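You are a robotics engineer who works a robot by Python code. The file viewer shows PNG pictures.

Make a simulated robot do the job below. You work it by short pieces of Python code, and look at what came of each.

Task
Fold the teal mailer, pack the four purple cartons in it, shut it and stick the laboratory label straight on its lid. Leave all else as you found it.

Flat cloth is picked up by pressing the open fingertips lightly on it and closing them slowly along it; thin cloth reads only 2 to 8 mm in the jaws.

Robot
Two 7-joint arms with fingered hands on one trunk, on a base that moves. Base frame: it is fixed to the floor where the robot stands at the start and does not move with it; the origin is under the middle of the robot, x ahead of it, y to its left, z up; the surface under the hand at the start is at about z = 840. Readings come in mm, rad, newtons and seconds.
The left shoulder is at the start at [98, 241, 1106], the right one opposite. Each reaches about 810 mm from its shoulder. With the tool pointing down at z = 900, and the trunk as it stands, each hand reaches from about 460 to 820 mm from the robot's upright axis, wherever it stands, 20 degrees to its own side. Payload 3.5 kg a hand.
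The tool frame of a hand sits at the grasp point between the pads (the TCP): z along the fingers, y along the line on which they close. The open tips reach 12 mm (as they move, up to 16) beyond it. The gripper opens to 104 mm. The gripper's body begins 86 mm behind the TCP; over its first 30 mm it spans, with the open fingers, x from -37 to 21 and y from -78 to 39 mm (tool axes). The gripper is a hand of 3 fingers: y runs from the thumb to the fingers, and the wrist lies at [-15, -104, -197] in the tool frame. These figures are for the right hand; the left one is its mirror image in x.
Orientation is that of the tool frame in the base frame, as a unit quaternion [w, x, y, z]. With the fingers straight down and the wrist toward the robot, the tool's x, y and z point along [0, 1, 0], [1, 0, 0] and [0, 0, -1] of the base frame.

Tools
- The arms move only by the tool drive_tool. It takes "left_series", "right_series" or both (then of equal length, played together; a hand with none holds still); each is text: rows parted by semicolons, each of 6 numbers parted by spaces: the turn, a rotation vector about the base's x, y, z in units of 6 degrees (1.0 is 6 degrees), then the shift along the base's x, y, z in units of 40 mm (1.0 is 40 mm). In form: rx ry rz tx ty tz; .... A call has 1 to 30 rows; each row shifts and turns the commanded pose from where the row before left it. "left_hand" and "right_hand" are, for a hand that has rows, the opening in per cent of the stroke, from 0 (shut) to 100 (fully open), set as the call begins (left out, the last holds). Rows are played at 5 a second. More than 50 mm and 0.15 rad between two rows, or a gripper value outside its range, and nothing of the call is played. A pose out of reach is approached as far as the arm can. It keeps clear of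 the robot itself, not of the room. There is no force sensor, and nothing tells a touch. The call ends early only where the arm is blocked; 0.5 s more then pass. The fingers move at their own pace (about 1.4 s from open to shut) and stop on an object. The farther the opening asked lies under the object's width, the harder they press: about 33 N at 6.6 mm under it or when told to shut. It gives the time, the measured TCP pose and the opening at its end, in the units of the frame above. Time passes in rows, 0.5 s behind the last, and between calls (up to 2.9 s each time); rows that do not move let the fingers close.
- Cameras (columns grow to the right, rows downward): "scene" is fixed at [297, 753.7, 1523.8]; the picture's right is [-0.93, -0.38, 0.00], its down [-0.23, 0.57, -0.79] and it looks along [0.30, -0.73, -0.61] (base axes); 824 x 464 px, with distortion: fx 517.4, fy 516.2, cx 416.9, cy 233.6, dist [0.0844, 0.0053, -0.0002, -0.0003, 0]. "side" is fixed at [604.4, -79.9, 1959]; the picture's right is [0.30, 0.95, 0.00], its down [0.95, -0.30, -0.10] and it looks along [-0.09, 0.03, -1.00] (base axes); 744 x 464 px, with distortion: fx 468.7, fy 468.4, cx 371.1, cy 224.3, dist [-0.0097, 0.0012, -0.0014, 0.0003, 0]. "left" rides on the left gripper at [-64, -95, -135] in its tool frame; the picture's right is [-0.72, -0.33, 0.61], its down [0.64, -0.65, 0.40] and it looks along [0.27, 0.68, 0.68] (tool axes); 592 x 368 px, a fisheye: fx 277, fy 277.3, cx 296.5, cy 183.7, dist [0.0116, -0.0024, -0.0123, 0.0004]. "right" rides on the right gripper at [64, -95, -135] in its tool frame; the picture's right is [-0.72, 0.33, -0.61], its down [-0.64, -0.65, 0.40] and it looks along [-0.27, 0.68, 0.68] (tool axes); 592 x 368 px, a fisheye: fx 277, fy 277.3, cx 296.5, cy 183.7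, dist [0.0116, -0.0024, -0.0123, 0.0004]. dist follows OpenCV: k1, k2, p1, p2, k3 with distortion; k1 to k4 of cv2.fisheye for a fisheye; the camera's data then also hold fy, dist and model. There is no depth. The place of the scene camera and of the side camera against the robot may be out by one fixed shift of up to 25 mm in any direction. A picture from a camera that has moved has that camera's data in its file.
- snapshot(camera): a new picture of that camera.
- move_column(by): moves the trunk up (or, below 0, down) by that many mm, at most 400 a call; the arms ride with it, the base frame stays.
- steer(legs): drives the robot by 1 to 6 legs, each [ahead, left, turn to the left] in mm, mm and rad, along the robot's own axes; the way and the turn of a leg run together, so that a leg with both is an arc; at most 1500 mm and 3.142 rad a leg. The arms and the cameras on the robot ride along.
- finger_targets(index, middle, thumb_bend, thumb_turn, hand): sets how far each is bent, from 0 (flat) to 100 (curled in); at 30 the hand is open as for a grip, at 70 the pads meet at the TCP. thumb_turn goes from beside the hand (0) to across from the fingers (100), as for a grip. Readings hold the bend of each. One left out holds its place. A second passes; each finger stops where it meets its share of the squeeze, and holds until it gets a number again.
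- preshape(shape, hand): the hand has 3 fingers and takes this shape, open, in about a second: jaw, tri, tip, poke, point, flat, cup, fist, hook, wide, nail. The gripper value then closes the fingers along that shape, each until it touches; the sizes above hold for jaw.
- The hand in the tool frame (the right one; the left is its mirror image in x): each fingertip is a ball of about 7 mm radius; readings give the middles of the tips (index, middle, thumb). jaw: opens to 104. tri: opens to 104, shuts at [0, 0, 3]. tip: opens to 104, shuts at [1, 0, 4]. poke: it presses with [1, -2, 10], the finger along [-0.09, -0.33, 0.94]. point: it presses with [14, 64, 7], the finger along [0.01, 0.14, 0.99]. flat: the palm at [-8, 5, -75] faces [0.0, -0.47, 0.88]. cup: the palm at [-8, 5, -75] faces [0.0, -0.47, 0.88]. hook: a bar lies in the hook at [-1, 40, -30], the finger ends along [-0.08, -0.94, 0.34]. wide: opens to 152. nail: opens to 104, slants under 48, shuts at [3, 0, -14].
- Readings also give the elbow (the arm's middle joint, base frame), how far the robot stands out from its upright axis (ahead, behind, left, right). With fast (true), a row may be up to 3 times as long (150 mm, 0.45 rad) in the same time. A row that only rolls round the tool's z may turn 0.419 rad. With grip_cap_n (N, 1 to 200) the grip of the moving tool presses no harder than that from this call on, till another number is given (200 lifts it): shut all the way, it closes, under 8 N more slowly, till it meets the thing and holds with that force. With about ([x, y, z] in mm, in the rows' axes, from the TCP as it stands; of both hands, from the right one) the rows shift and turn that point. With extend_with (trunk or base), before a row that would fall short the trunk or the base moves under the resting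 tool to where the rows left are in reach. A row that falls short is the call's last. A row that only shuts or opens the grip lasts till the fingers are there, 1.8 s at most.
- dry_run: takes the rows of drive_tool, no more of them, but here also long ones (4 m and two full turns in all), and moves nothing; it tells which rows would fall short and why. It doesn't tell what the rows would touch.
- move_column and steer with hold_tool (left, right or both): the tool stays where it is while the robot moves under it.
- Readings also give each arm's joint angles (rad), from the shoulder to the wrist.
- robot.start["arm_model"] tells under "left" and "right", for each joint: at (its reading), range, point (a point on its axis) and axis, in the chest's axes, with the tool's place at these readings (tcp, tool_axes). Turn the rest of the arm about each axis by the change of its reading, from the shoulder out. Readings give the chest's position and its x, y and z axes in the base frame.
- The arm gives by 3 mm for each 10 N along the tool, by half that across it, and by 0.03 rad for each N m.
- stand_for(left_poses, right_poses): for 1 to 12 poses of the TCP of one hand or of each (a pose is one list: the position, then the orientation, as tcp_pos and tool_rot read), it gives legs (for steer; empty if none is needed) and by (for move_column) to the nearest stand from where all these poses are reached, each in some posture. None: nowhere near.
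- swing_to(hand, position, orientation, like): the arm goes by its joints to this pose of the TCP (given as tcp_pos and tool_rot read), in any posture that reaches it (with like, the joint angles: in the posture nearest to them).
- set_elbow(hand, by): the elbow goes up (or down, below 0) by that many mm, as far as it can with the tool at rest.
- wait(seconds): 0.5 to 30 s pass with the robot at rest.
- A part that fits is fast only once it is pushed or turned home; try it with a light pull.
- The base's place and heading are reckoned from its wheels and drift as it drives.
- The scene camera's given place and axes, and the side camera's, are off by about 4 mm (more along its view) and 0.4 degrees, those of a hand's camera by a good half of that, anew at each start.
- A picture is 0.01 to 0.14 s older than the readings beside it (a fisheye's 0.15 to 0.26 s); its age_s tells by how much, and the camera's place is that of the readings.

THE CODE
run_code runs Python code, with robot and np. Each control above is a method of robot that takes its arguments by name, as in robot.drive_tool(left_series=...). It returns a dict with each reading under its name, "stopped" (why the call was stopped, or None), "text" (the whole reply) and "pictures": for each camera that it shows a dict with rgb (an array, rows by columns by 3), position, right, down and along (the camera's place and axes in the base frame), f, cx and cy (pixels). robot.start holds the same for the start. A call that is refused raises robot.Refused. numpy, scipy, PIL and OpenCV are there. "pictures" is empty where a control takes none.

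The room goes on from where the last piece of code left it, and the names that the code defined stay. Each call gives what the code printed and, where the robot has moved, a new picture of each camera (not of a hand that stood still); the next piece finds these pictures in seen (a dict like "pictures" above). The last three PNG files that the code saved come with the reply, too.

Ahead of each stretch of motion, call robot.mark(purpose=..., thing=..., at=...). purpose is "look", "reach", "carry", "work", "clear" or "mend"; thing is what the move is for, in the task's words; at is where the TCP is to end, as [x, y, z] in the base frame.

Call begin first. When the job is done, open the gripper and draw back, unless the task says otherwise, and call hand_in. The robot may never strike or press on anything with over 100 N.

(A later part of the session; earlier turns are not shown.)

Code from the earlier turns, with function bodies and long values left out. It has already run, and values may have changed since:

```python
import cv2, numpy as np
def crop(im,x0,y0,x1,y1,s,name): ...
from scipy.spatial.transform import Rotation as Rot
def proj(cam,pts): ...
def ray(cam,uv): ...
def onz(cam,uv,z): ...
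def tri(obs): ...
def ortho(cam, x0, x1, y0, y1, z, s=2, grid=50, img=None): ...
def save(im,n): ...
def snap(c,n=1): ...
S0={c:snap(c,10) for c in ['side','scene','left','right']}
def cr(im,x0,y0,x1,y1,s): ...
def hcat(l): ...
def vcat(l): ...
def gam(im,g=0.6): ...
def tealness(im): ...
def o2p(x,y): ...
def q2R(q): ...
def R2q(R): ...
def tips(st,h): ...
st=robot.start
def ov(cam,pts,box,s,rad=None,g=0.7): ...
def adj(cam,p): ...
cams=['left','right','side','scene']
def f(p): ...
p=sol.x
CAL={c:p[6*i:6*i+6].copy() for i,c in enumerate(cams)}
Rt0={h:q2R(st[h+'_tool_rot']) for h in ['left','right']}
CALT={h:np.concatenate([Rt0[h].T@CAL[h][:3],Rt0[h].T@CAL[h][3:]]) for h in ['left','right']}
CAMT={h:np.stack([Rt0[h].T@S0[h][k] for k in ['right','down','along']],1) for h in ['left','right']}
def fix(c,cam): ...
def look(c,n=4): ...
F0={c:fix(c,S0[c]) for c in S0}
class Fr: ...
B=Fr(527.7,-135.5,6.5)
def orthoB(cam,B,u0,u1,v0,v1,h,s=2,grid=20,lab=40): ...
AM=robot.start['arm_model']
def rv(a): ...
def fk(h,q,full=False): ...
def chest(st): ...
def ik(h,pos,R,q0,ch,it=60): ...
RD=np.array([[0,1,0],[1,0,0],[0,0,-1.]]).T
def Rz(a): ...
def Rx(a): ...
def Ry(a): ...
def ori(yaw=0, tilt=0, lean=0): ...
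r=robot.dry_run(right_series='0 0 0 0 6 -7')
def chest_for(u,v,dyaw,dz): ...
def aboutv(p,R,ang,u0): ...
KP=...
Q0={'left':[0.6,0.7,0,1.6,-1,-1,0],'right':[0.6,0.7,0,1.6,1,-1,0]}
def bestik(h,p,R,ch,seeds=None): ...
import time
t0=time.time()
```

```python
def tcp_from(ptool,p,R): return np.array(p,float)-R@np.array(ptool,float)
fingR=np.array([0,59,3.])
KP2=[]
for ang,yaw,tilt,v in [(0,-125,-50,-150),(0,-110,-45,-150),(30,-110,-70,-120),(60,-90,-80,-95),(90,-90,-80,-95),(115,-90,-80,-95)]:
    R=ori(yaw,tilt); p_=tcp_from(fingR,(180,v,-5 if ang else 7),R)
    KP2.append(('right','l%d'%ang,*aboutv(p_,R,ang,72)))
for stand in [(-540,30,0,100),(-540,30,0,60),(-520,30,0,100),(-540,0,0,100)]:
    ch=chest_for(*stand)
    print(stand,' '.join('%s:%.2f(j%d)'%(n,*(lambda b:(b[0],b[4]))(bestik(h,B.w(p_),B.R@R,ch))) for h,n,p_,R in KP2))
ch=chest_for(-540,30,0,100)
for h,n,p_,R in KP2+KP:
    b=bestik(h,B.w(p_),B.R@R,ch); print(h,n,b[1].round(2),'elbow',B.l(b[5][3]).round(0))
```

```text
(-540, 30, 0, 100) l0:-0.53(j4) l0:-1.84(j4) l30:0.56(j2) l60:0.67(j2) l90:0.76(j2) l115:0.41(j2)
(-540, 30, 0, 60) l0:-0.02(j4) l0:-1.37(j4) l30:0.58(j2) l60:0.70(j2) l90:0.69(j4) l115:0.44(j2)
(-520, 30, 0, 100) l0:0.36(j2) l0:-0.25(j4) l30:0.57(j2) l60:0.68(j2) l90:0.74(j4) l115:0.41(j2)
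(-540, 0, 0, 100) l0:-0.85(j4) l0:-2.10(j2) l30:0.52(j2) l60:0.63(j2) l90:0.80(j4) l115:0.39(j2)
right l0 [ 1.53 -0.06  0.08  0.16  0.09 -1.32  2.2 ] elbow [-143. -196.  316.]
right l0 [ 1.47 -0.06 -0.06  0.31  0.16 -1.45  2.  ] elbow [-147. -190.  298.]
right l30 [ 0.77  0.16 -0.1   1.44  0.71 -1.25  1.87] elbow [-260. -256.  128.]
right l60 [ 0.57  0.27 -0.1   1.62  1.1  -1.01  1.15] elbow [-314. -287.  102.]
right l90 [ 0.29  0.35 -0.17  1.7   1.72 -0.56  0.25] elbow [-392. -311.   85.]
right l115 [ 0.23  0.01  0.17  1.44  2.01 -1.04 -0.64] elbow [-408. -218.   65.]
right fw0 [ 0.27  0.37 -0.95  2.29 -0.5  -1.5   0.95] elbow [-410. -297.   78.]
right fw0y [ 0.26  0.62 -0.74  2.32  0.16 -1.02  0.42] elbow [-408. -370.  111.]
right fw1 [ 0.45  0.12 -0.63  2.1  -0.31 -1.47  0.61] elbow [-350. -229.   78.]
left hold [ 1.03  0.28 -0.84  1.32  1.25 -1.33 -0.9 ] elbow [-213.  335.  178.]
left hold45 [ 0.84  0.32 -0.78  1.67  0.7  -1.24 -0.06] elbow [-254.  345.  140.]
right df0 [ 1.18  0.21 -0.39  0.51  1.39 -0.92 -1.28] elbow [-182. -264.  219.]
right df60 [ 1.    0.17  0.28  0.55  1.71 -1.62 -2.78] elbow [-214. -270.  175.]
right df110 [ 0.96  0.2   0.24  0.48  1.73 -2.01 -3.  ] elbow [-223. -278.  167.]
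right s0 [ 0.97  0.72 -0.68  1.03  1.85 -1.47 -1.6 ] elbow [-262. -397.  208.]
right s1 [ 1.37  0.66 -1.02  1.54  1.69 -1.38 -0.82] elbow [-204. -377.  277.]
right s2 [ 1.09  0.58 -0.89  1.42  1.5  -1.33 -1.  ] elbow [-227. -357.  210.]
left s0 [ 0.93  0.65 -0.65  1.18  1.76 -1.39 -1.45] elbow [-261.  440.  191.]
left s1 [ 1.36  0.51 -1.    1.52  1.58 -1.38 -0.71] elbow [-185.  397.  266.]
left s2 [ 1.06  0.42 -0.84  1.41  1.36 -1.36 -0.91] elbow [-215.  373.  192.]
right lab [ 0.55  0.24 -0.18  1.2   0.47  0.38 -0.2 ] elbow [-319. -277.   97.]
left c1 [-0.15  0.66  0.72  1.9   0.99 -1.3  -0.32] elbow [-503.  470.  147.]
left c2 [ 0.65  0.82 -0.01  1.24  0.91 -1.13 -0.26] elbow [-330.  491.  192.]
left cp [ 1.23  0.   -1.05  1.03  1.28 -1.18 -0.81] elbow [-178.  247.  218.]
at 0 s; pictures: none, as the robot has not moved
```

```python
ST=dict(robot.start)
def upd(r):
    global ST
    for k,v in r.items():
        if k!='pictures': ST[k]=v
    return r
def show(hs=('left','right')):
    for h in hs:
        print(h,'tcp',B.l(ST[h+'_tcp_pos']).round(1),'open',ST[h+'_opening'],'tips',B.l(tips(ST,h)).round(1).tolist(),'q',ST[h+'_joint angles'])
robot.mark(purpose='reach',thing='teal mailer',at=B.w([-130,-50,100]).round().tolist())
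r=upd(robot.steer(legs=[[-1,-166.4,0.1134]])); print(r['text'])
r=upd(robot.move_column(by=100,hold_tool='both')); print(r['text'])
```

```text
t: 1.7
left_tcp_pos: [563.4, -42.8, 1215.8]
left_tool_rot: [0.0, 0.667, 0.745, 0.001]
left_opening: 103.7
left_shape: jaw
left_bend: [30.0, 30.0, 30.0, 97.0]
left_fingertips: [[-5.8, 58.7, 2.6], [11.1, 58.3, 4.1], [-0.1, -59.1, 1.4]]
left_joint angles: [2.119, 0.129, -0.911, 1.248, 1.028, -2.011, 0.888]
left_elbow: [356.6, 137.7, 1217.7]
right_tcp_pos: [437.3, -527.2, 1130.3]
right_tool_rot: [0.0, 0.667, 0.745, 0.0]
right_opening: 103.3
right_shape: jaw
right_bend: [30.0, 30.0, 30.0, 97.0]
right_fingertips: [[5.7, 57.3, 3.1], [-11.2, 59.9, 3.8], [-0.2, -59.4, 1.9]]
right_joint angles: [0.44, 1.595, 0.646, 2.086, 1.7, -1.752, 0.539]
right_elbow: [182.6, -685.2, 1136.0]
trunk travel left (down, up): [-204.0, 550.0]
robot x, y, heading: [11.9, -160.3, 0.114]
stands out: [641.0, 240.0, 332.0, 606.0]
chest position: [86.5, -152.6, 1109.0]
chest axes: [[0.9702, 0.1078, -0.217], [-0.1103, 0.9939, 0.0003], [0.2157, 0.0236, 0.9762]]
t: 3.8
left_tcp_pos: [562.9, -41.3, 1215.9]
left_tool_rot: [0.0, 0.667, 0.745, 0.001]
left_opening: 103.7
left_shape: jaw
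left_bend: [30.0, 30.0, 30.0, 97.0]
left_fingertips: [[-5.8, 58.7, 2.6], [11.1, 58.3, 4.1], [-0.1, -59.1, 1.4]]
left_joint angles: [1.81, 0.215, -1.005, 1.424, 0.965, -1.869, 0.965]
left_elbow: [338.9, 158.6, 1256.4]
right_tcp_pos: [437.2, -526.5, 1129.6]
right_tool_rot: [0.0, 0.667, 0.745, 0.0]
right_opening: 103.3
right_shape: jaw
right_bend: [30.0, 30.0, 30.0, 97.0]
right_fingertips: [[5.7, 57.3, 3.1], [-11.2, 59.9, 3.8], [-0.2, -59.4, 1.9]]
right_joint angles: [0.26, 1.311, 0.531, 2.224, 1.393, -1.71, 0.51]
right_elbow: [165.2, -684.7, 1148.7]
trunk travel left (down, up): [-304.0, 450.0]
robot x, y, heading: [8.0, -162.6, 0.112]
stands out: [641.0, 240.0, 355.0, 606.0]
chest position: [54.0, -155.4, 1209.1]
chest axes: [[0.9861, 0.1097, -0.1251], [-0.1106, 0.9939, 0.0], [0.1244, 0.0138, 0.9921]]
at 4 s; pictures: scene, right, left, side
```

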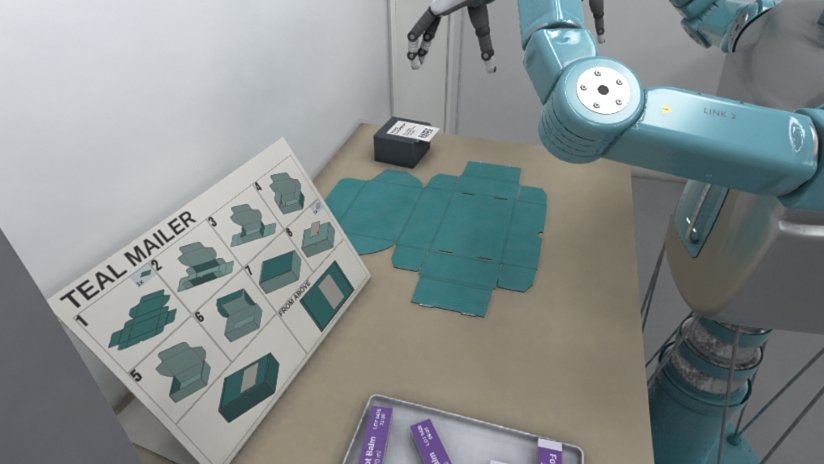

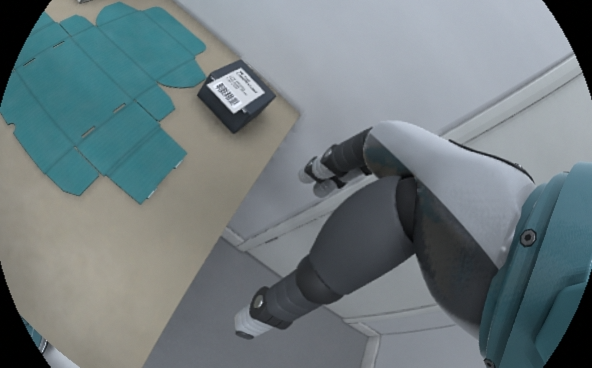

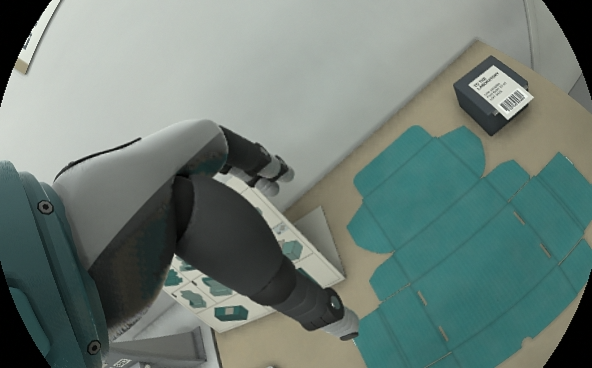

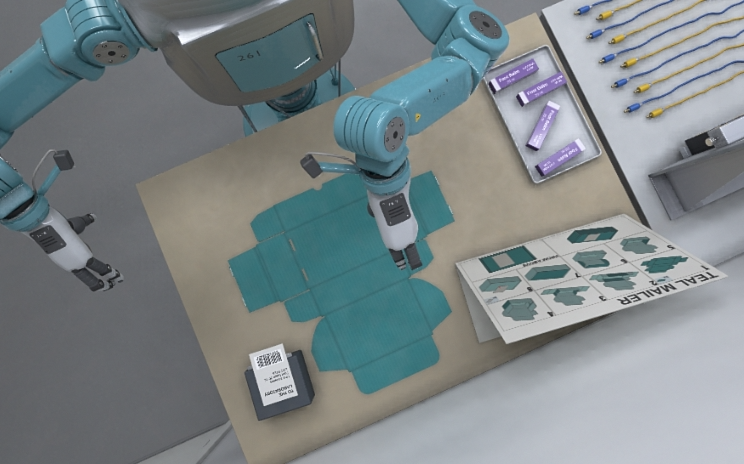

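```python
ANG=dict(F=0,Bk=0,eFL=0,eFR=0,eBL=0,eBR=0,L=0,R=0,L1=0,R1=0,L2=0,R2=0,lid=0,dL=0,dR=0,tk=0)
HZ=2.0
def hinge(pt,ax,a):
    T=np.eye(4);R=rv(np.array(ax,float)*np.radians(a));pt=np.array([*pt,HZ]);T[:3,:3]=R;T[:3,3]=pt-R@pt;return T
def panelT(A):
    T={'base':np.eye(4)}
    T['F']=hinge((-72.5,0),(0,1,0),A['F']);T['Bk']=hinge((72.5,0),(0,-1,0),A['Bk'])
    T['lid']=T['Bk']@hinge((143.5,0),(0,-1,0),A['lid']);T['tk']=T['lid']@hinge((286,0),(0,-1,0),A['tk'])
    for s,n in((1,'L'),(-1,'R')):
        T['eF'+n]=T['F']@hinge((0,s*114.5),(s,0,0),A['eF'+n]);T['eB'+n]=T['Bk']@hinge((0,s*114.5),(s,0,0),A['eB'+n])
        T[n]=hinge((0,s*117.5),(s,0,0),A[n]);T[n+'1']=T[n]@hinge((0,s*188.5),(s,0,0),A[n+'1']);T[n+'2']=T[n+'1']@hinge((0,s*195.5),(s,0,0),A[n+'2'])
        T['d'+n]=T['lid']@hinge((0,s*105.5),(s,0,0),A['d'+n])
    return T
PL={'base':[(-72.5,-117.5),(72.5,-117.5),(72.5,117.5),(-72.5,117.5)],'F':[(-72.5,-114.5),(-143.5,-114.5),(-143.5,-10),(-134,-4),(-134,4),(-143.5,10),(-143.5,114.5),(-72.5,114.5)],
'Bk':[(72.5,-114.5),(143.5,-114.5),(143.5,114.5),(72.5,114.5)],'lid':[(143.5,-105.5),(286,-105.5),(286,105.5),(143.5,105.5)],
'tk':[(286,-101.5),(335,-101.5),(346,-96),(351,-85),(351,85),(346,96),(335,101.5),(286,101.5)]}
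for s,n in((1,'L'),(-1,'R')):
    m=lambda l:[(a,s*b) for a,b in l]
    e=[(75.5,114.5),(75.5,178),(80,182.5),(126,182.5),(138,158),(141.5,114.5)]
    PL['eB'+n]=m(e);PL['eF'+n]=m([(-a,b) for a,b in e])
    PL[n]=m([(-73.5,117.5),(73.5,117.5),(73.5,188.5),(-73.5,188.5)]);PL[n+'1']=m([(-70,188.5),(70,188.5),(70,195.5),(-70,195.5)])
    PL[n+'2']=m([(-70,195.5),(70,195.5),(67,264),(51,264),(49,267),(27,267),(25,264),(-25,264),(-27,267),(-49,267),(-51,264),(-67,264)])
    PL['d'+n]=m([(147,105.5),(150,118),(157,130),(170,142),(188,156),(210,167.5),(257,167.5),(279,105.5)])
def pp(A,name,uv,off=0.,T=None):
    T=T or panelT(A); return (T[name]@np.array([uv[0],uv[1],HZ+off,1]))[:3]
def wire(cam,A=None,box=None,s=2,Bf=None,pts=(),g=0.75,only=None,off=0.7):
    A=A or ANG;Bf=Bf or B;T=panelT(A);H,W=cam['rgb'].shape[:2];box=box or (0,0,W,H)
    im=gam(cr(cam['rgb'],*box,s),g).copy()
    for n,pl in PL.items():
        if only is not None and n not in only: continue
        q=np.array([pp(A,n,a,off,T) for a in pl+pl[:1]])
        q=np.concatenate([np.linspace(q[i],q[i+1],8) for i in range(len(q)-1)])
        uv=(proj(cam,Bf.w(q))-box[:2]+.5)*s-.5
        for i in range(len(uv)-1):
            if np.abs(uv[i:i+2]).max()<5000: cv2.line(im,tuple((uv[i]*16).astype(int)),tuple((uv[i+1]*16).astype(int)),(255,230,0),1,cv2.LINE_AA,4)
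    for p_ in pts:
        uv=(proj(cam,p_)-box[:2]+.5)*s
        if np.abs(uv).max()<5000: cv2.circle(im,tuple(uv.astype(int)),int(7*cam['f']/np.linalg.norm(p_-cam['position'])*s),(255,0,0),1,cv2.LINE_AA)
    return im
V={c:look(c,6) for c in cams}
S1=V
save(wire(V['left'],box=(330,100,592,368),s=4),'a.png')
save(wire(V['right'],box=(0,0,280,220),s=4),'b.png')
save(hcat([wire(V['scene'],box=(320,0,560,330),s=3,pts=tips(ST,'left')),wire(V['side'],box=(220,150,470,400),s=3,pts=tips(ST,'left'))]),'c.png')
```

```text
at 4 s; pictures: a.png, b.png, c.png
```

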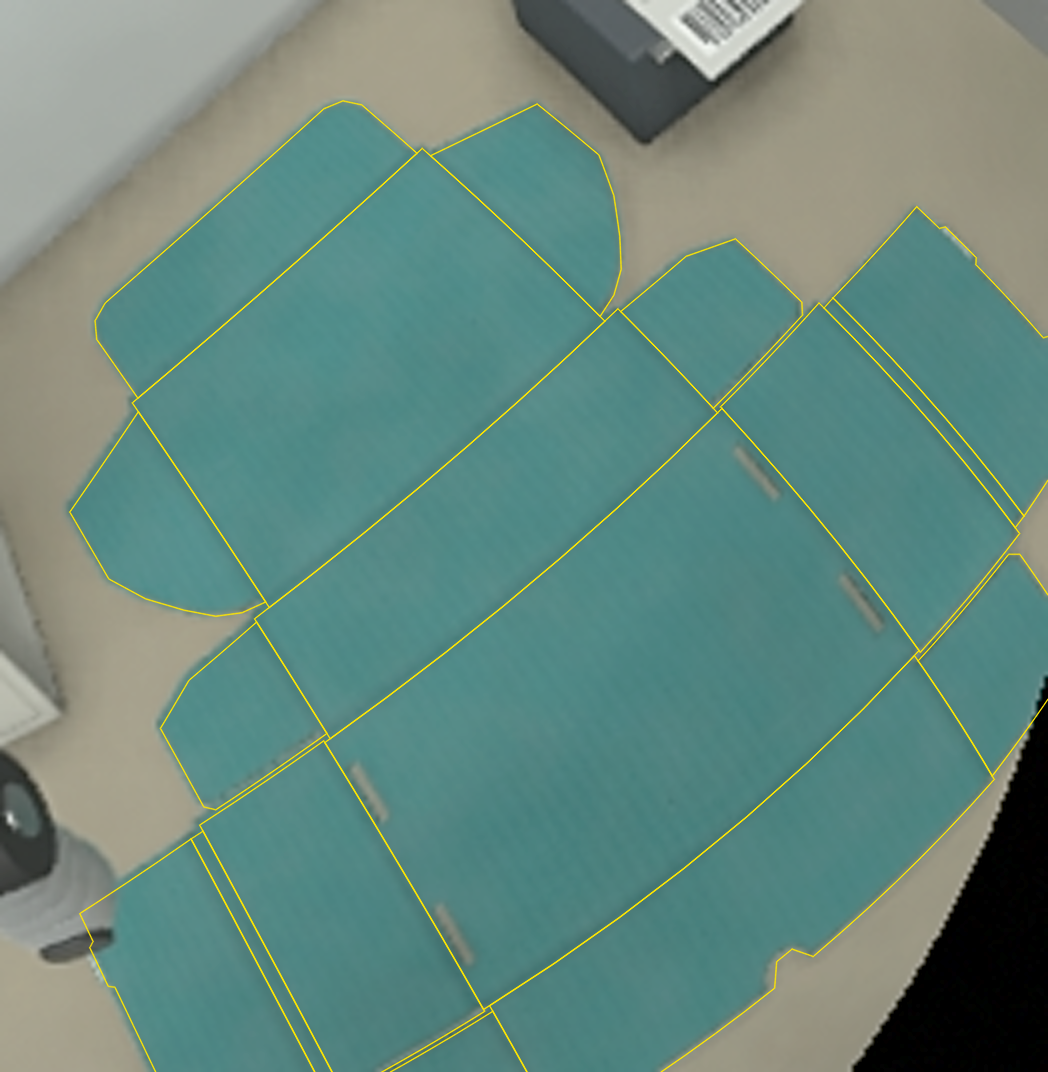

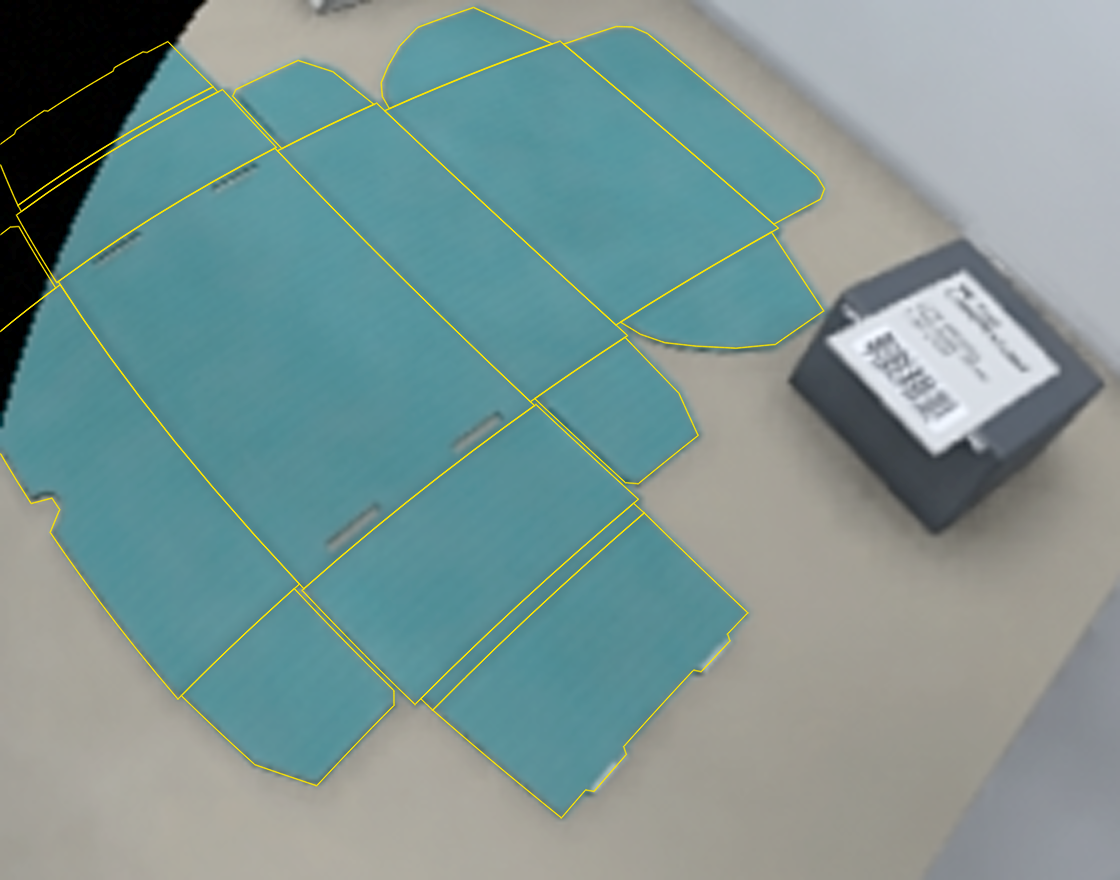

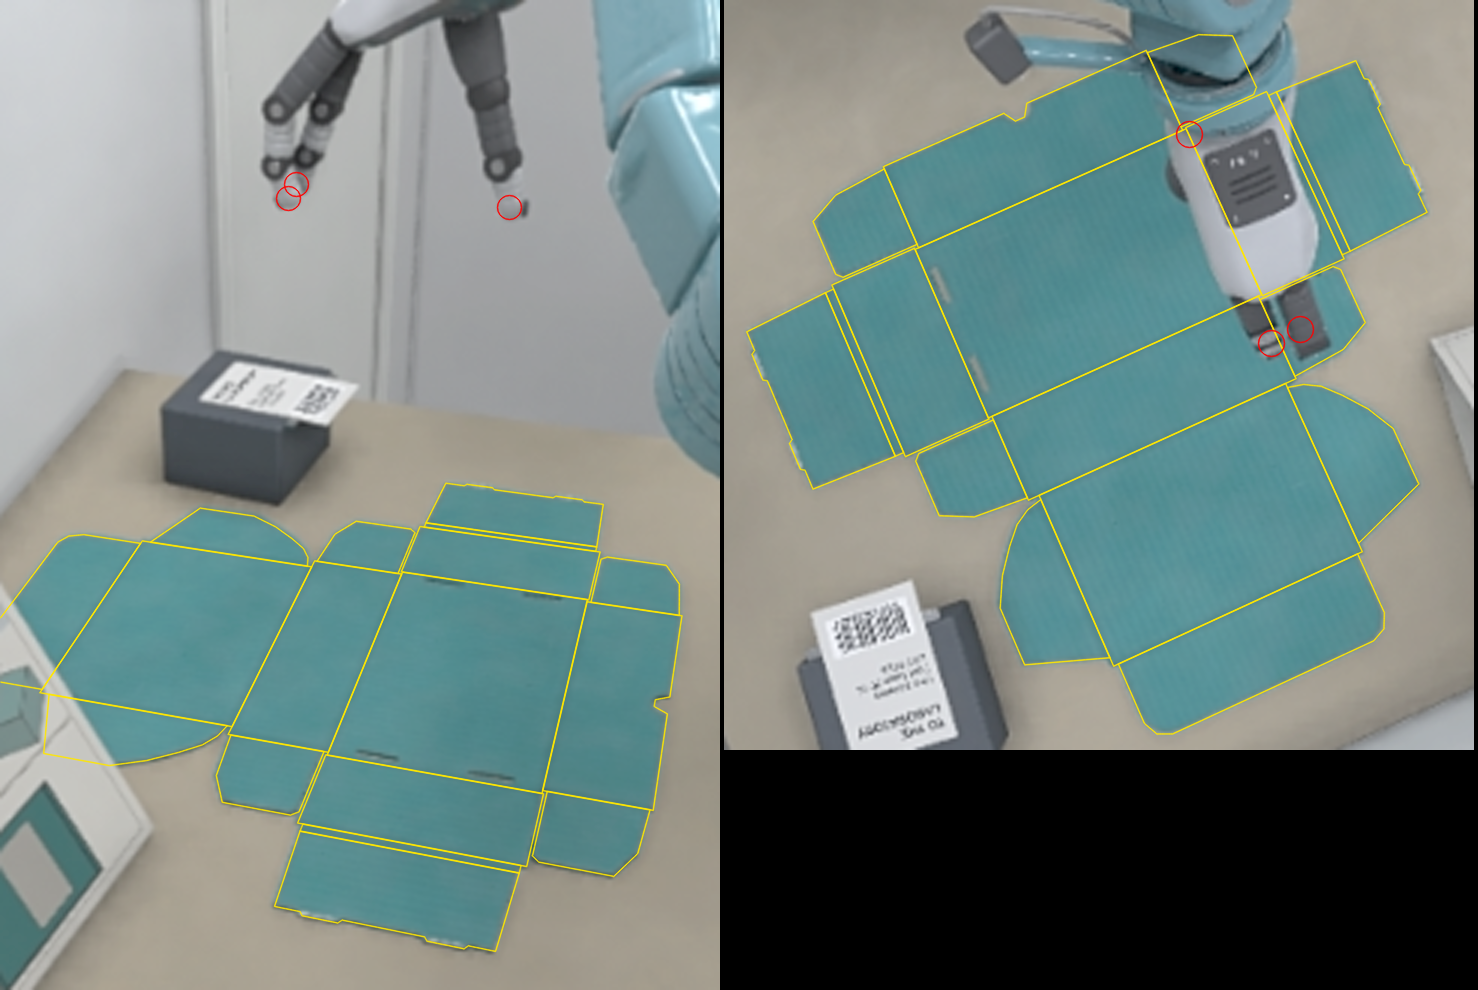

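```python
from scipy.spatial.transform import Slerp
CMD={h:(np.array(ST[h+'_tcp_pos'],float),q2R(ST[h+'_tool_rot'])) for h in ['left','right']}
def sync(h): CMD[h]=(np.array(ST[h+'_tcp_pos'],float),q2R(ST[h+'_tool_rot']))
def interp(a,b,t):
    w=Rot.from_matrix(b[1]@a[1].T).as_rotvec(); return (a[0]+(b[0]-a[0])*t,rv(w*t)@a[1])
def path(h,wps,step=35,rstep=0.125):
    # wps: (pos_box,R_box[,step]) -> list of world poses, one per row
    cur=CMD[h];out=[]
    for w in wps:
        tg=(B.w(w[0]),B.R@w[1]); s_=w[2] if len(w)>2 else step
        d=np.linalg.norm(tg[0]-cur[0]);a=np.linalg.norm(Rot.from_matrix(tg[1]@cur[1].T).as_rotvec())
        n=max(1,int(np.ceil(max(d/s_,a/rstep)-1e-6)))
        out+=[interp(cur,tg,(i+1)/n) for i in range(n)];cur=tg
    return out
def stretch(h,ps,n):
    if len(ps)==n: return ps
    al=[CMD[h]]+ps;o=[]
    for i in range(1,n+1):
        t=i*len(ps)/n;k=min(int(t),len(ps)-1);o.append(interp(al[k],al[k+1],t-k))
    return o
def rows(cur,ps):
    o=[]
    for p_ in ps:
        w=np.degrees(Rot.from_matrix(p_[1]@cur[1].T).as_rotvec())/6;d=(p_[0]-cur[0])/40
        o.append(' '.join('%.4f'%x for x in [*w,*d]));cur=p_
    return '; '.join(o)
def go(L=None,R=None,lh=None,rh=None,step=35,dry=False,pad='stretch',quiet=False,**kw):
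    PS={}
    if L is not None: PS['left']=path('left',L,step)
    if R is not None: PS['right']=path('right',R,step)
    n=max(len(v) for v in PS.values())
    for h in PS: PS[h]=stretch(h,PS[h],n) if pad=='stretch' else PS[h]+[PS[h][-1]]*(n-len(PS[h]))
    if dry:
        idx=list(range(n)) if n<=30 else sorted(set(np.linspace(0,n-1,30).round().astype(int)))
        r=robot.dry_run(**{h+'_series':rows(CMD[h],[PS[h][i] for i in idx]) for h in PS}); print('dry',n,'rows:',r['text']); return r
    for k in range(0,n,30):
        a={h+'_series':rows(CMD[h],PS[h][k:k+30]) for h in PS}
        if k==0:
            if lh is not None:a['left_hand']=lh
            if rh is not None:a['right_hand']=rh
        r=upd(robot.drive_tool(**a,**kw))
        if r['stopped']:
            print('STOPPED',r['stopped']);print(r['text'])
            for h in PS: sync(h)
            return r
        for h in PS: CMD[h]=PS[h][k:k+30][-1]
    extra=[l for l in r['text'].split('\n') if not any(l.startswith(x) for x in ('t:','left_','right_','trunk','robot x','stands','chest'))]
    if extra: print(extra)
    if not quiet:
        for h in PS:
            e=B.R.T@(np.array(ST[h+'_tcp_pos'])-CMD[h][0]);a=np.degrees(B.R.T@Rot.from_matrix(q2R(ST[h+'_tool_rot'])@CMD[h][1].T).as_rotvec())
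            print(h,n,'rows; err',e.round(1),a.round(1));show([h])
    return r
def cur(h): return B.l(CMD[h][0]),B.R.T@CMD[h][1]
def mark(purpose,thing,at): robot.mark(purpose=purpose,thing=thing,at=B.w(at).round().tolist())
Lw=[((5,55,45),ori(-75))];Rw=[((-150,-55,50),ori(10,10))]
go(Lw,Rw,dry=True)
```

```text
dry 12 rows: right hand would fall short: row 4, 5, 6, 7, 8, 9, 10, 11, 12 (row 4: joint 4 at its end (1 is at the shoulder); short by 26.0 mm and 0.017 rad; another posture of the arm reaches the last pose; with extend_with the robot looks for a place from which the rows are in reach)
left fingertips at the last pose, as now bent (base frame): [[543.0, -136.0, 882.0], [559.0, -131.0, 881.0], [506.0, -25.0, 883.0]]
right fingertips at the last pose, as now bent (base frame): [[438.0, -184.0, 898.0], [444.0, -200.0, 897.0], [329.0, -223.0, 878.0]]
at 4 s; pictures: scene, side
```

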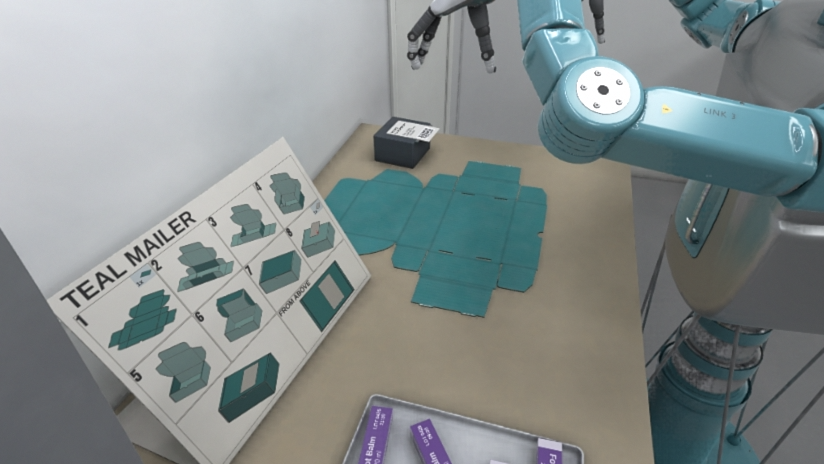

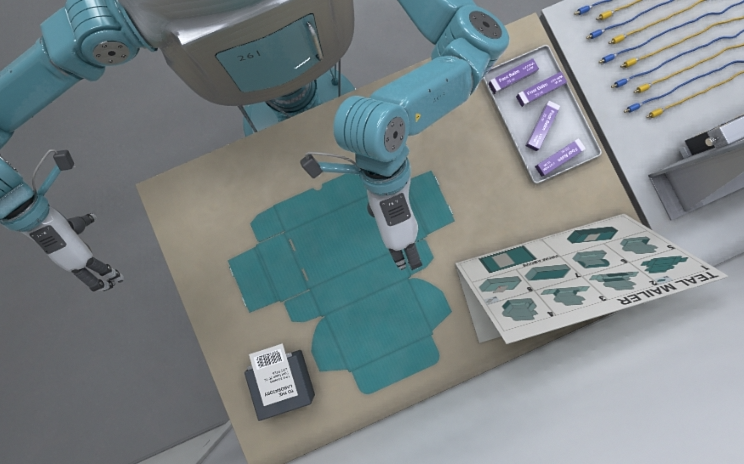

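```python
def okdry(r): return not any('short' in k and r[k] and 'none' not in str(r[k]).lower()[:8] and 'no row' not in str(r[k]).lower()[:8] for k in r if k not in('text','pictures'))
Rw=[((-85,-300,160),ori(5,4)),((-105,-170,85),ori(8,8)),((-145,-55,50),ori(10,10))]
r=go(Lw,Rw,dry=True); print({k:v for k,v in r.items() if k not in('text','pictures')})
if okdry(r):
    mark('reach','front wall of the teal mailer',(-145,-55,50))
    upd(robot.preshape(shape='nail',hand='right'))
    go(Lw,Rw,lh=25,rh=36)
    print(ST['right_fingertips'],ST['left_fingertips'])
```

```text
dry 14 rows: every row is in reach
left fingertips at the last pose, as now bent (base frame): [[542.0, -137.0, 883.0], [559.0, -132.0, 882.0], [505.0, -26.0, 884.0]]
right fingertips at the last pose, as now bent (base frame): [[443.0, -184.0, 898.0], [449.0, -200.0, 897.0], [334.0, -222.0, 879.0]]
{'stopped': None, 'every row is in reach': '', 'left fingertips at the last pose, as now bent (base frame)': [[542.0, -137.0, 883.0], [559.0, -132.0, 882.0], [505.0, -26.0, 884.0]], 'right fingertips at the last pose, as now bent (base frame)': [[443.0, -184.0, 898.0], [449.0, -200.0, 897.0], [334.0, -222.0, 879.0]]}
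["left joints allow a turn about the tool's z of: [1.047, -2.094]", "right joints allow a turn about the tool's z of: [0.873, -5.585]"]
left 14 rows; err [-1.5 -0.   2.5] [-0.1 -0.  -0.1]
left tcp [ 3.5 55.  47.5] open 25.2 tips [[2.6, 34.0, 43.6], [20.0, 39.4, 44.0], [-1.5, 75.2, 44.9]] q [1.164, 0.396, -1.157, 1.438, 1.326, -1.082, -0.45]
right 14 rows; err [-3.  -1.2  1.5] [-0.1 -0.2  0.1]
right tcp [-148.   -56.2   51.5] open 36.6 tips [[-125.6, -50.2, 69.8], [-158.3, -67.0, 97.1], [-175.3, -59.1, 62.1]] q [0.337, 0.459, -0.904, 2.459, -0.147, -1.641, 0.813]
[[1.9, 26.0, -13.9], [-9.0, -3.8, -47.0], [1.9, -25.1, -15.3]] [[-6.3, 20.0, 3.9], [11.9, 19.3, 3.5], [0.4, -20.9, 2.6]]
at 8 s; pictures: scene, right, left, side
```

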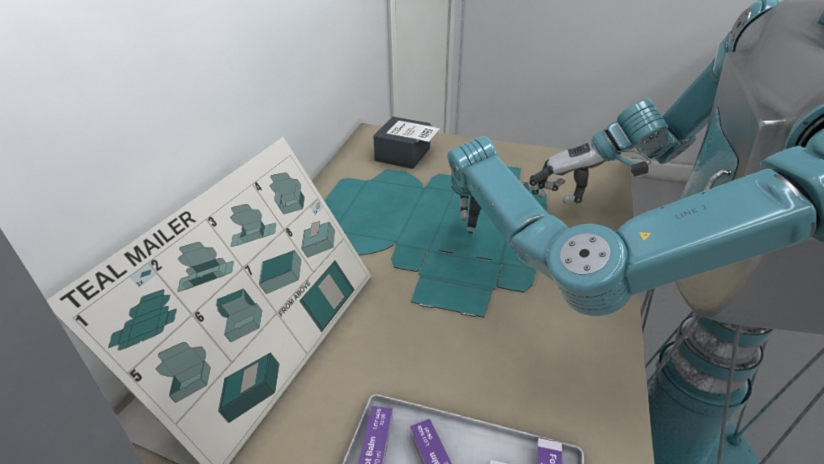

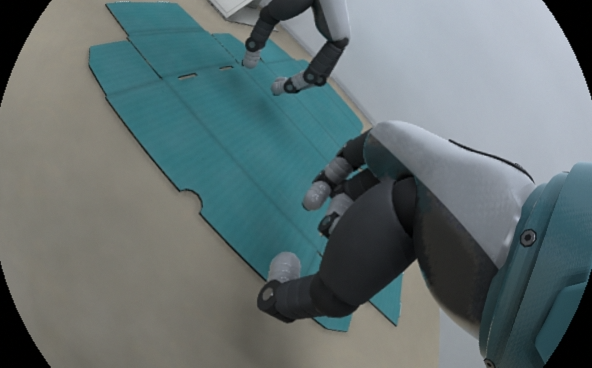

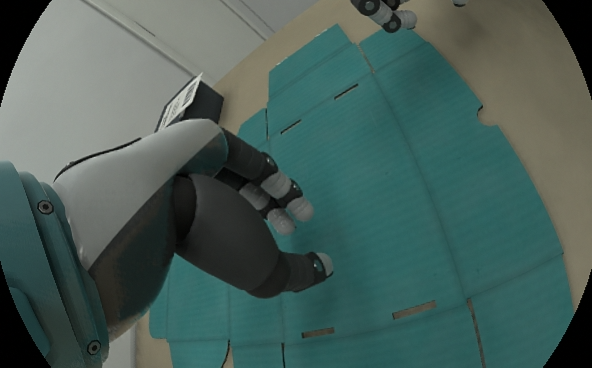

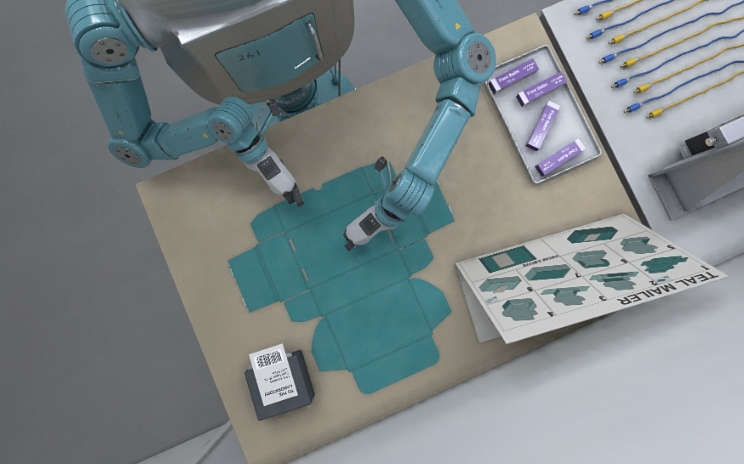

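```python
V={c:look(c,8) for c in cams}; S2=V
tr=tips(ST,'right');tl=tips(ST,'left')
save(hcat([ov(V['scene'],[],(520,150,610,215),10,7),ov(V['right'],tr,(245,140,375,330),4,7)]),'a.png')
save(wire(V['right'],box=(60,0,420,340),s=3,pts=tl),'b.png')
save(wire(V['left'],box=(230,0,592,368),s=3,pts=np.vstack([tl,tr])),'c.png')
print(ST['chest position'],ST['robot x, y, heading'])
```

```text
[53.7, -156.2, 1209.1] [8.0, -162.5, 0.112]
at 8 s; pictures: a.png, b.png, c.png
```

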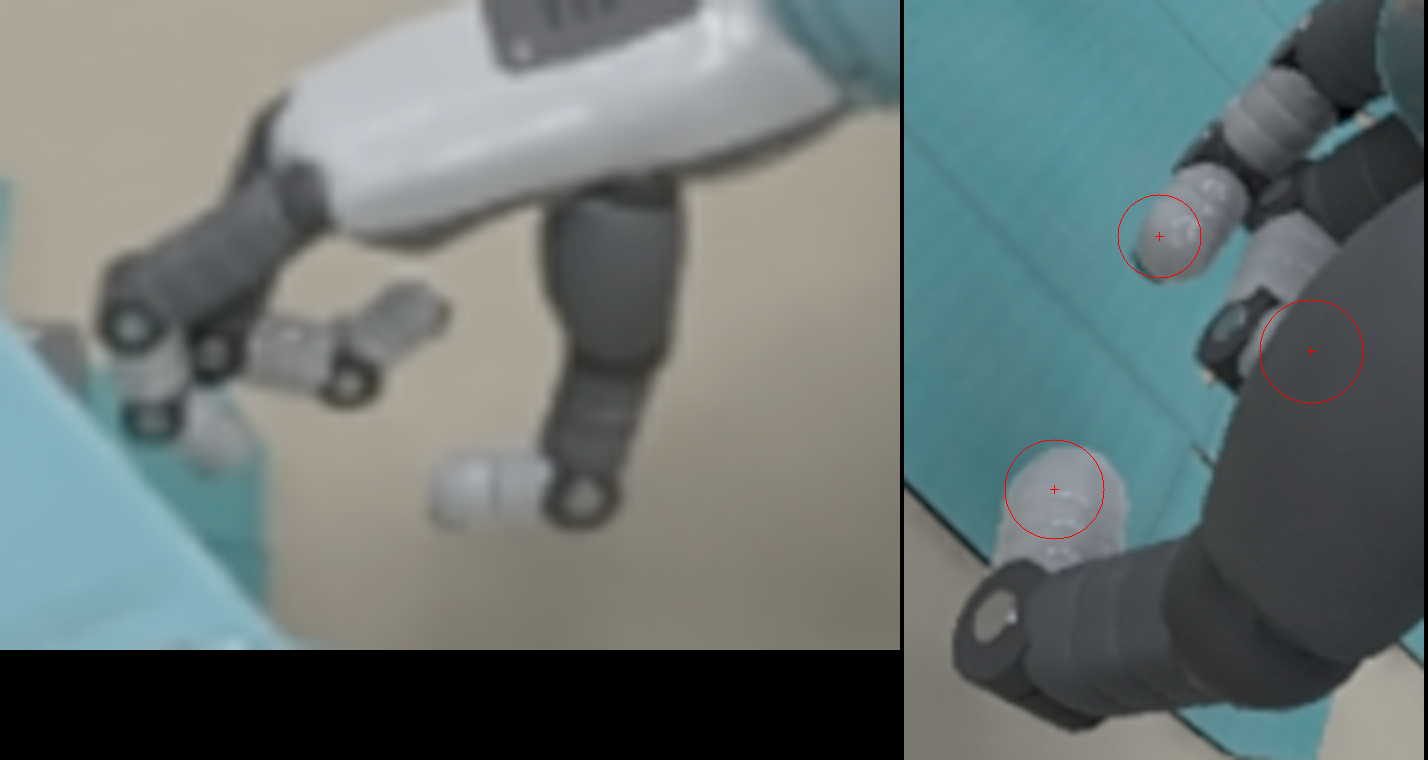

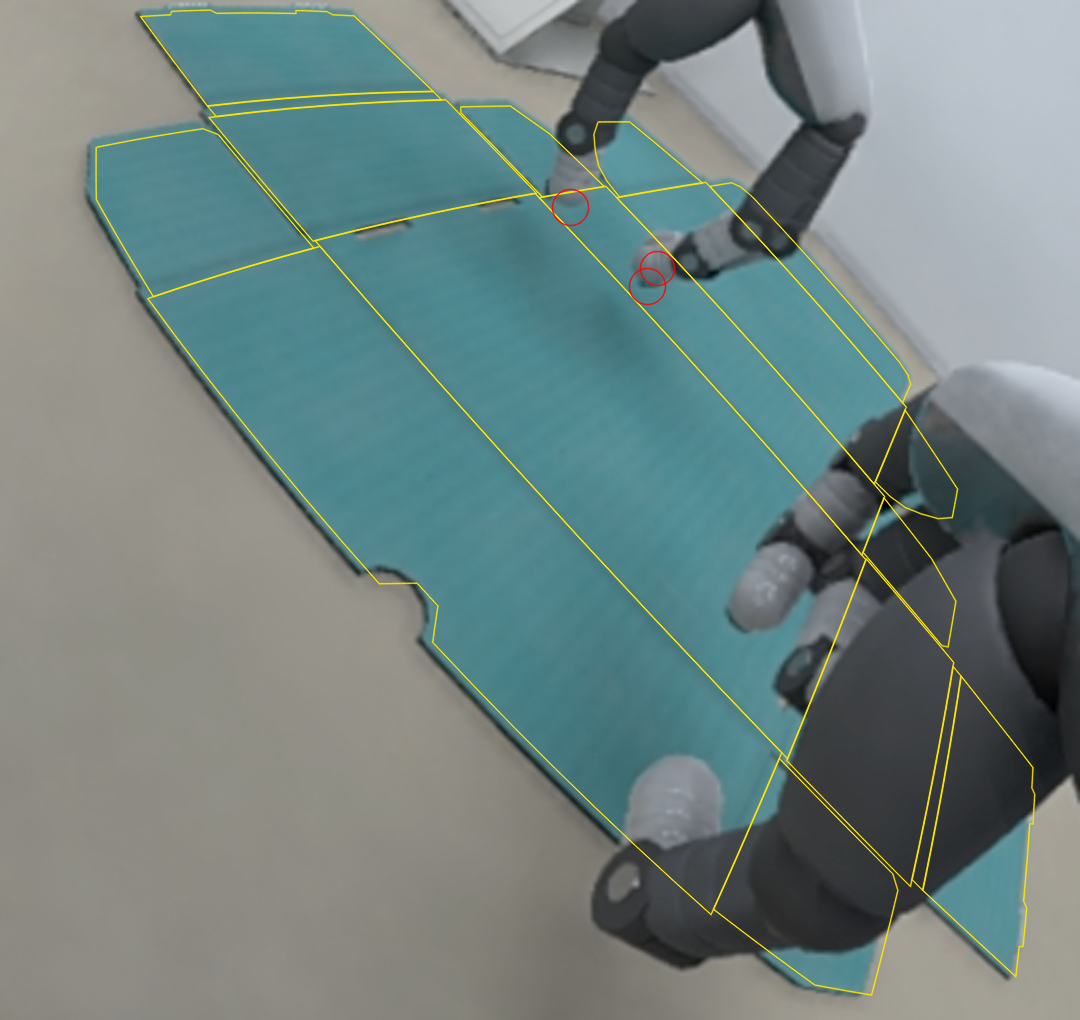

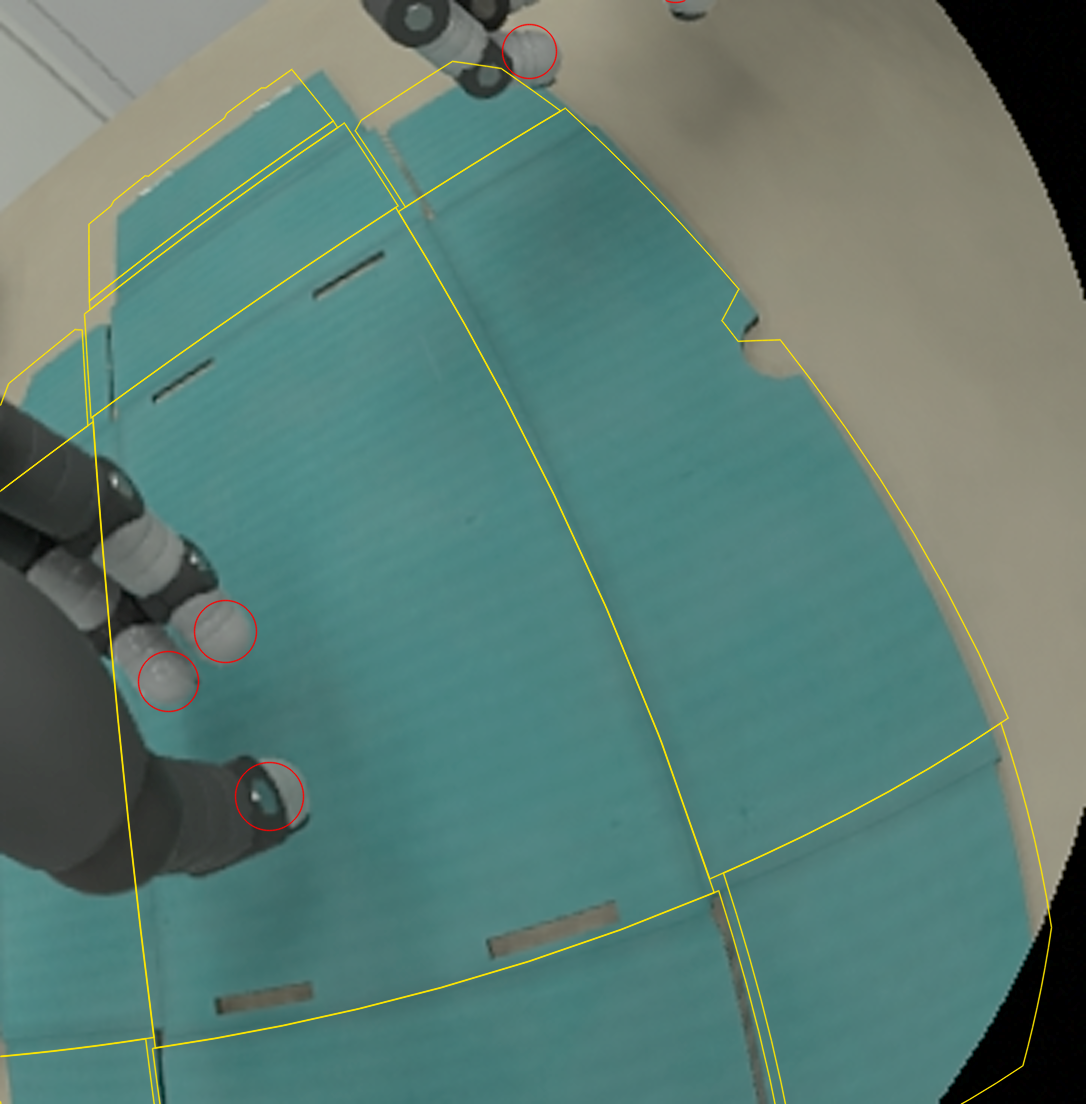

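```python
for h in ['left','right']:
    raw=snap(h); Rt=q2R(ST[h+'_tool_rot'])
    print(h,(Rt.T@(raw['position']-ST[h+'_tcp_pos'])).round(1),np.round([Rt.T@raw[k] for k in ['right','down','along']],3).tolist(),raw['age_s'])
    print(CAMT[h].T.round(3).tolist(),(Rt0[h].T@(S0[h]['position']-st[h+'_tcp_pos'])).round(1),CALT[h].round(4))
    P_,Rq=fk(h,ST[h+'_joint angles']);c,Rc=chest(ST);print('fk',(Rc@P_+c-ST[h+'_tcp_pos']).round(1))
save(hcat([orthoB(V['left'],B,-160,120,-280,160,3,2)]),'a.png')
save(hcat([orthoB(V['right'],B,-160,120,-160,280,3,2)]),'b.png')
save(hcat([wire(V['scene'],box=(440,160,600,260),s=5,pts=np.vstack([tl,tr])),wire(V['side'],box=(260,160,400,270),s=5,pts=np.vstack([tl,tr]))]),'c.png')
```

```text
left [ -64.6  -95.8 -137.6] [[-0.718, -0.329, 0.613], [0.642, -0.653, 0.401], [0.268, 0.682, 0.681]] 0.225
[[-0.72, -0.327, 0.612], [0.641, -0.652, 0.405], [0.267, 0.684, 0.679]] [ -63.8  -96.3 -136.1] [1.5200e-01 2.6614e+00 4.0532e+00 4.1000e-03 6.0000e-03 3.0000e-04]
fk [0.5 0.1 0.7]
right [  64.3  -94.5 -136.9] [[-0.719, 0.325, -0.614], [-0.64, -0.654, 0.403], [-0.27, 0.683, 0.679]] 0.202
[[-0.719, 0.327, -0.614], [-0.641, -0.653, 0.403], [-0.269, 0.683, 0.679]] [  65.8  -94.4 -135. ] [-2.230e-01 -6.072e-01 -3.901e-01  3.000e-04 -3.800e-03  1.800e-03]
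fk [0.  0.3 0.5]
at 8 s; pictures: a.png, b.png, c.png
```

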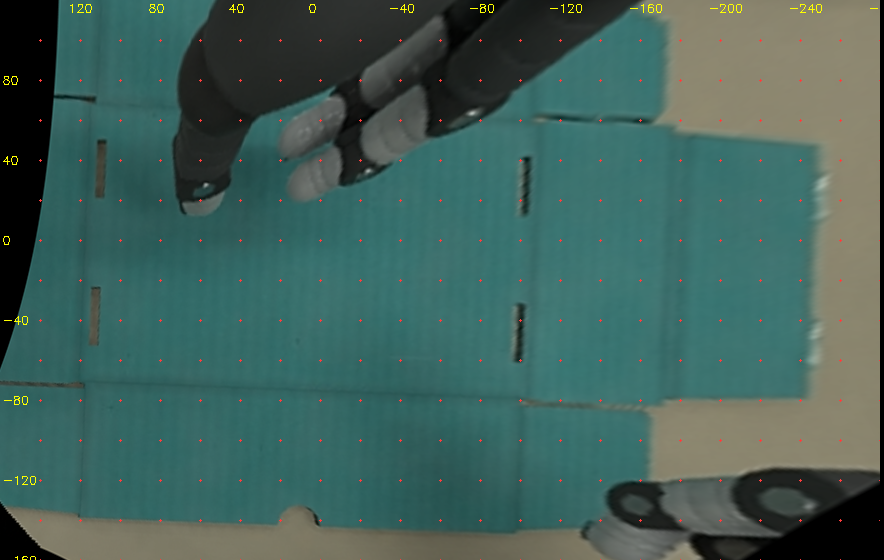

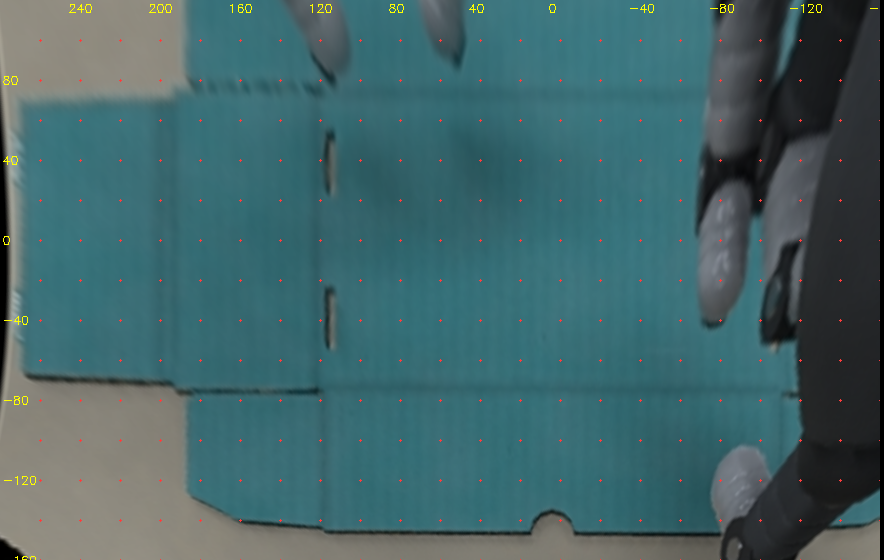

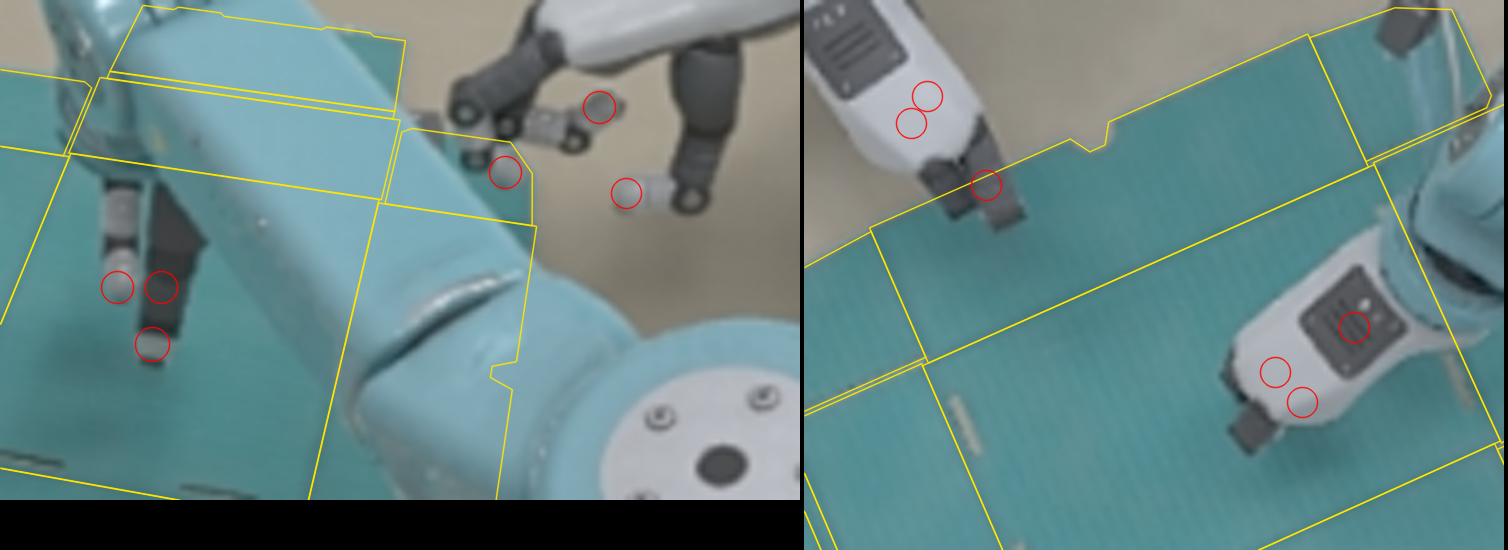

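```python
def totool(h,p,s=None):
    s=s or ST; return q2R(s[h+'_tool_rot']).T@(np.array(p)-s[h+'_tcp_pos'])
pt,e=tri([(V['right'],(267.2,293.5)),(V['scene'],(577.8,199.0))]);print('thumb IP cap',totool('right',pt).round(1),e)
def raytool(h,cam,uv,x,s=None):
    s=s or ST;R=q2R(s[h+'_tool_rot']);o=totool(h,cam['position'],s);d=R.T@ray(cam,uv);return o+d*(x-o[0])/d[0]
for x in (8,11,14): print(raytool('right',V['right'],(267.2,293.5),x).round(1))
print('open thumb IP',[raytool('right',S0['right'],(220+235/6-.5,260+250/6-.5),x,st).round(1) for x in (7,10)])
print('open thumb nail',[raytool('right',S0['right'],(220+a/6-.5,260+b/6-.5),x,st).round(1) for a,b,x in ((95,435,4),(203,462,4),(150,450,0),(140,468,0))])
save(hcat([gam(cr(V['left']['rgb'],350,0,480,45,11),.7)]),'a.png')
save(hcat([gam(cr(V['right']['rgb'],225,20,345,110,10),.6)]),'b.png')
```

```text
thumb IP cap [  6.7 -49.2 -23. ] [array([-1.1,  0.3]), array([-0.1, -0.2])]
[  8.  -50.1 -26.4]
[ 11.  -52.5 -32.3]
[ 14.  -54.9 -38.2]
open thumb IP [array([  7. , -50.4, -11.9]), array([ 10. , -52.7, -18.1])]
open thumb nail [array([  4. , -67.2,   4.5]), array([  4. , -68.9, -16.4]), array([  0. , -66.5,   1.4]), array([  0. , -68.4,   1.7])]
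at 8 s; pictures: a.png, b.png
```

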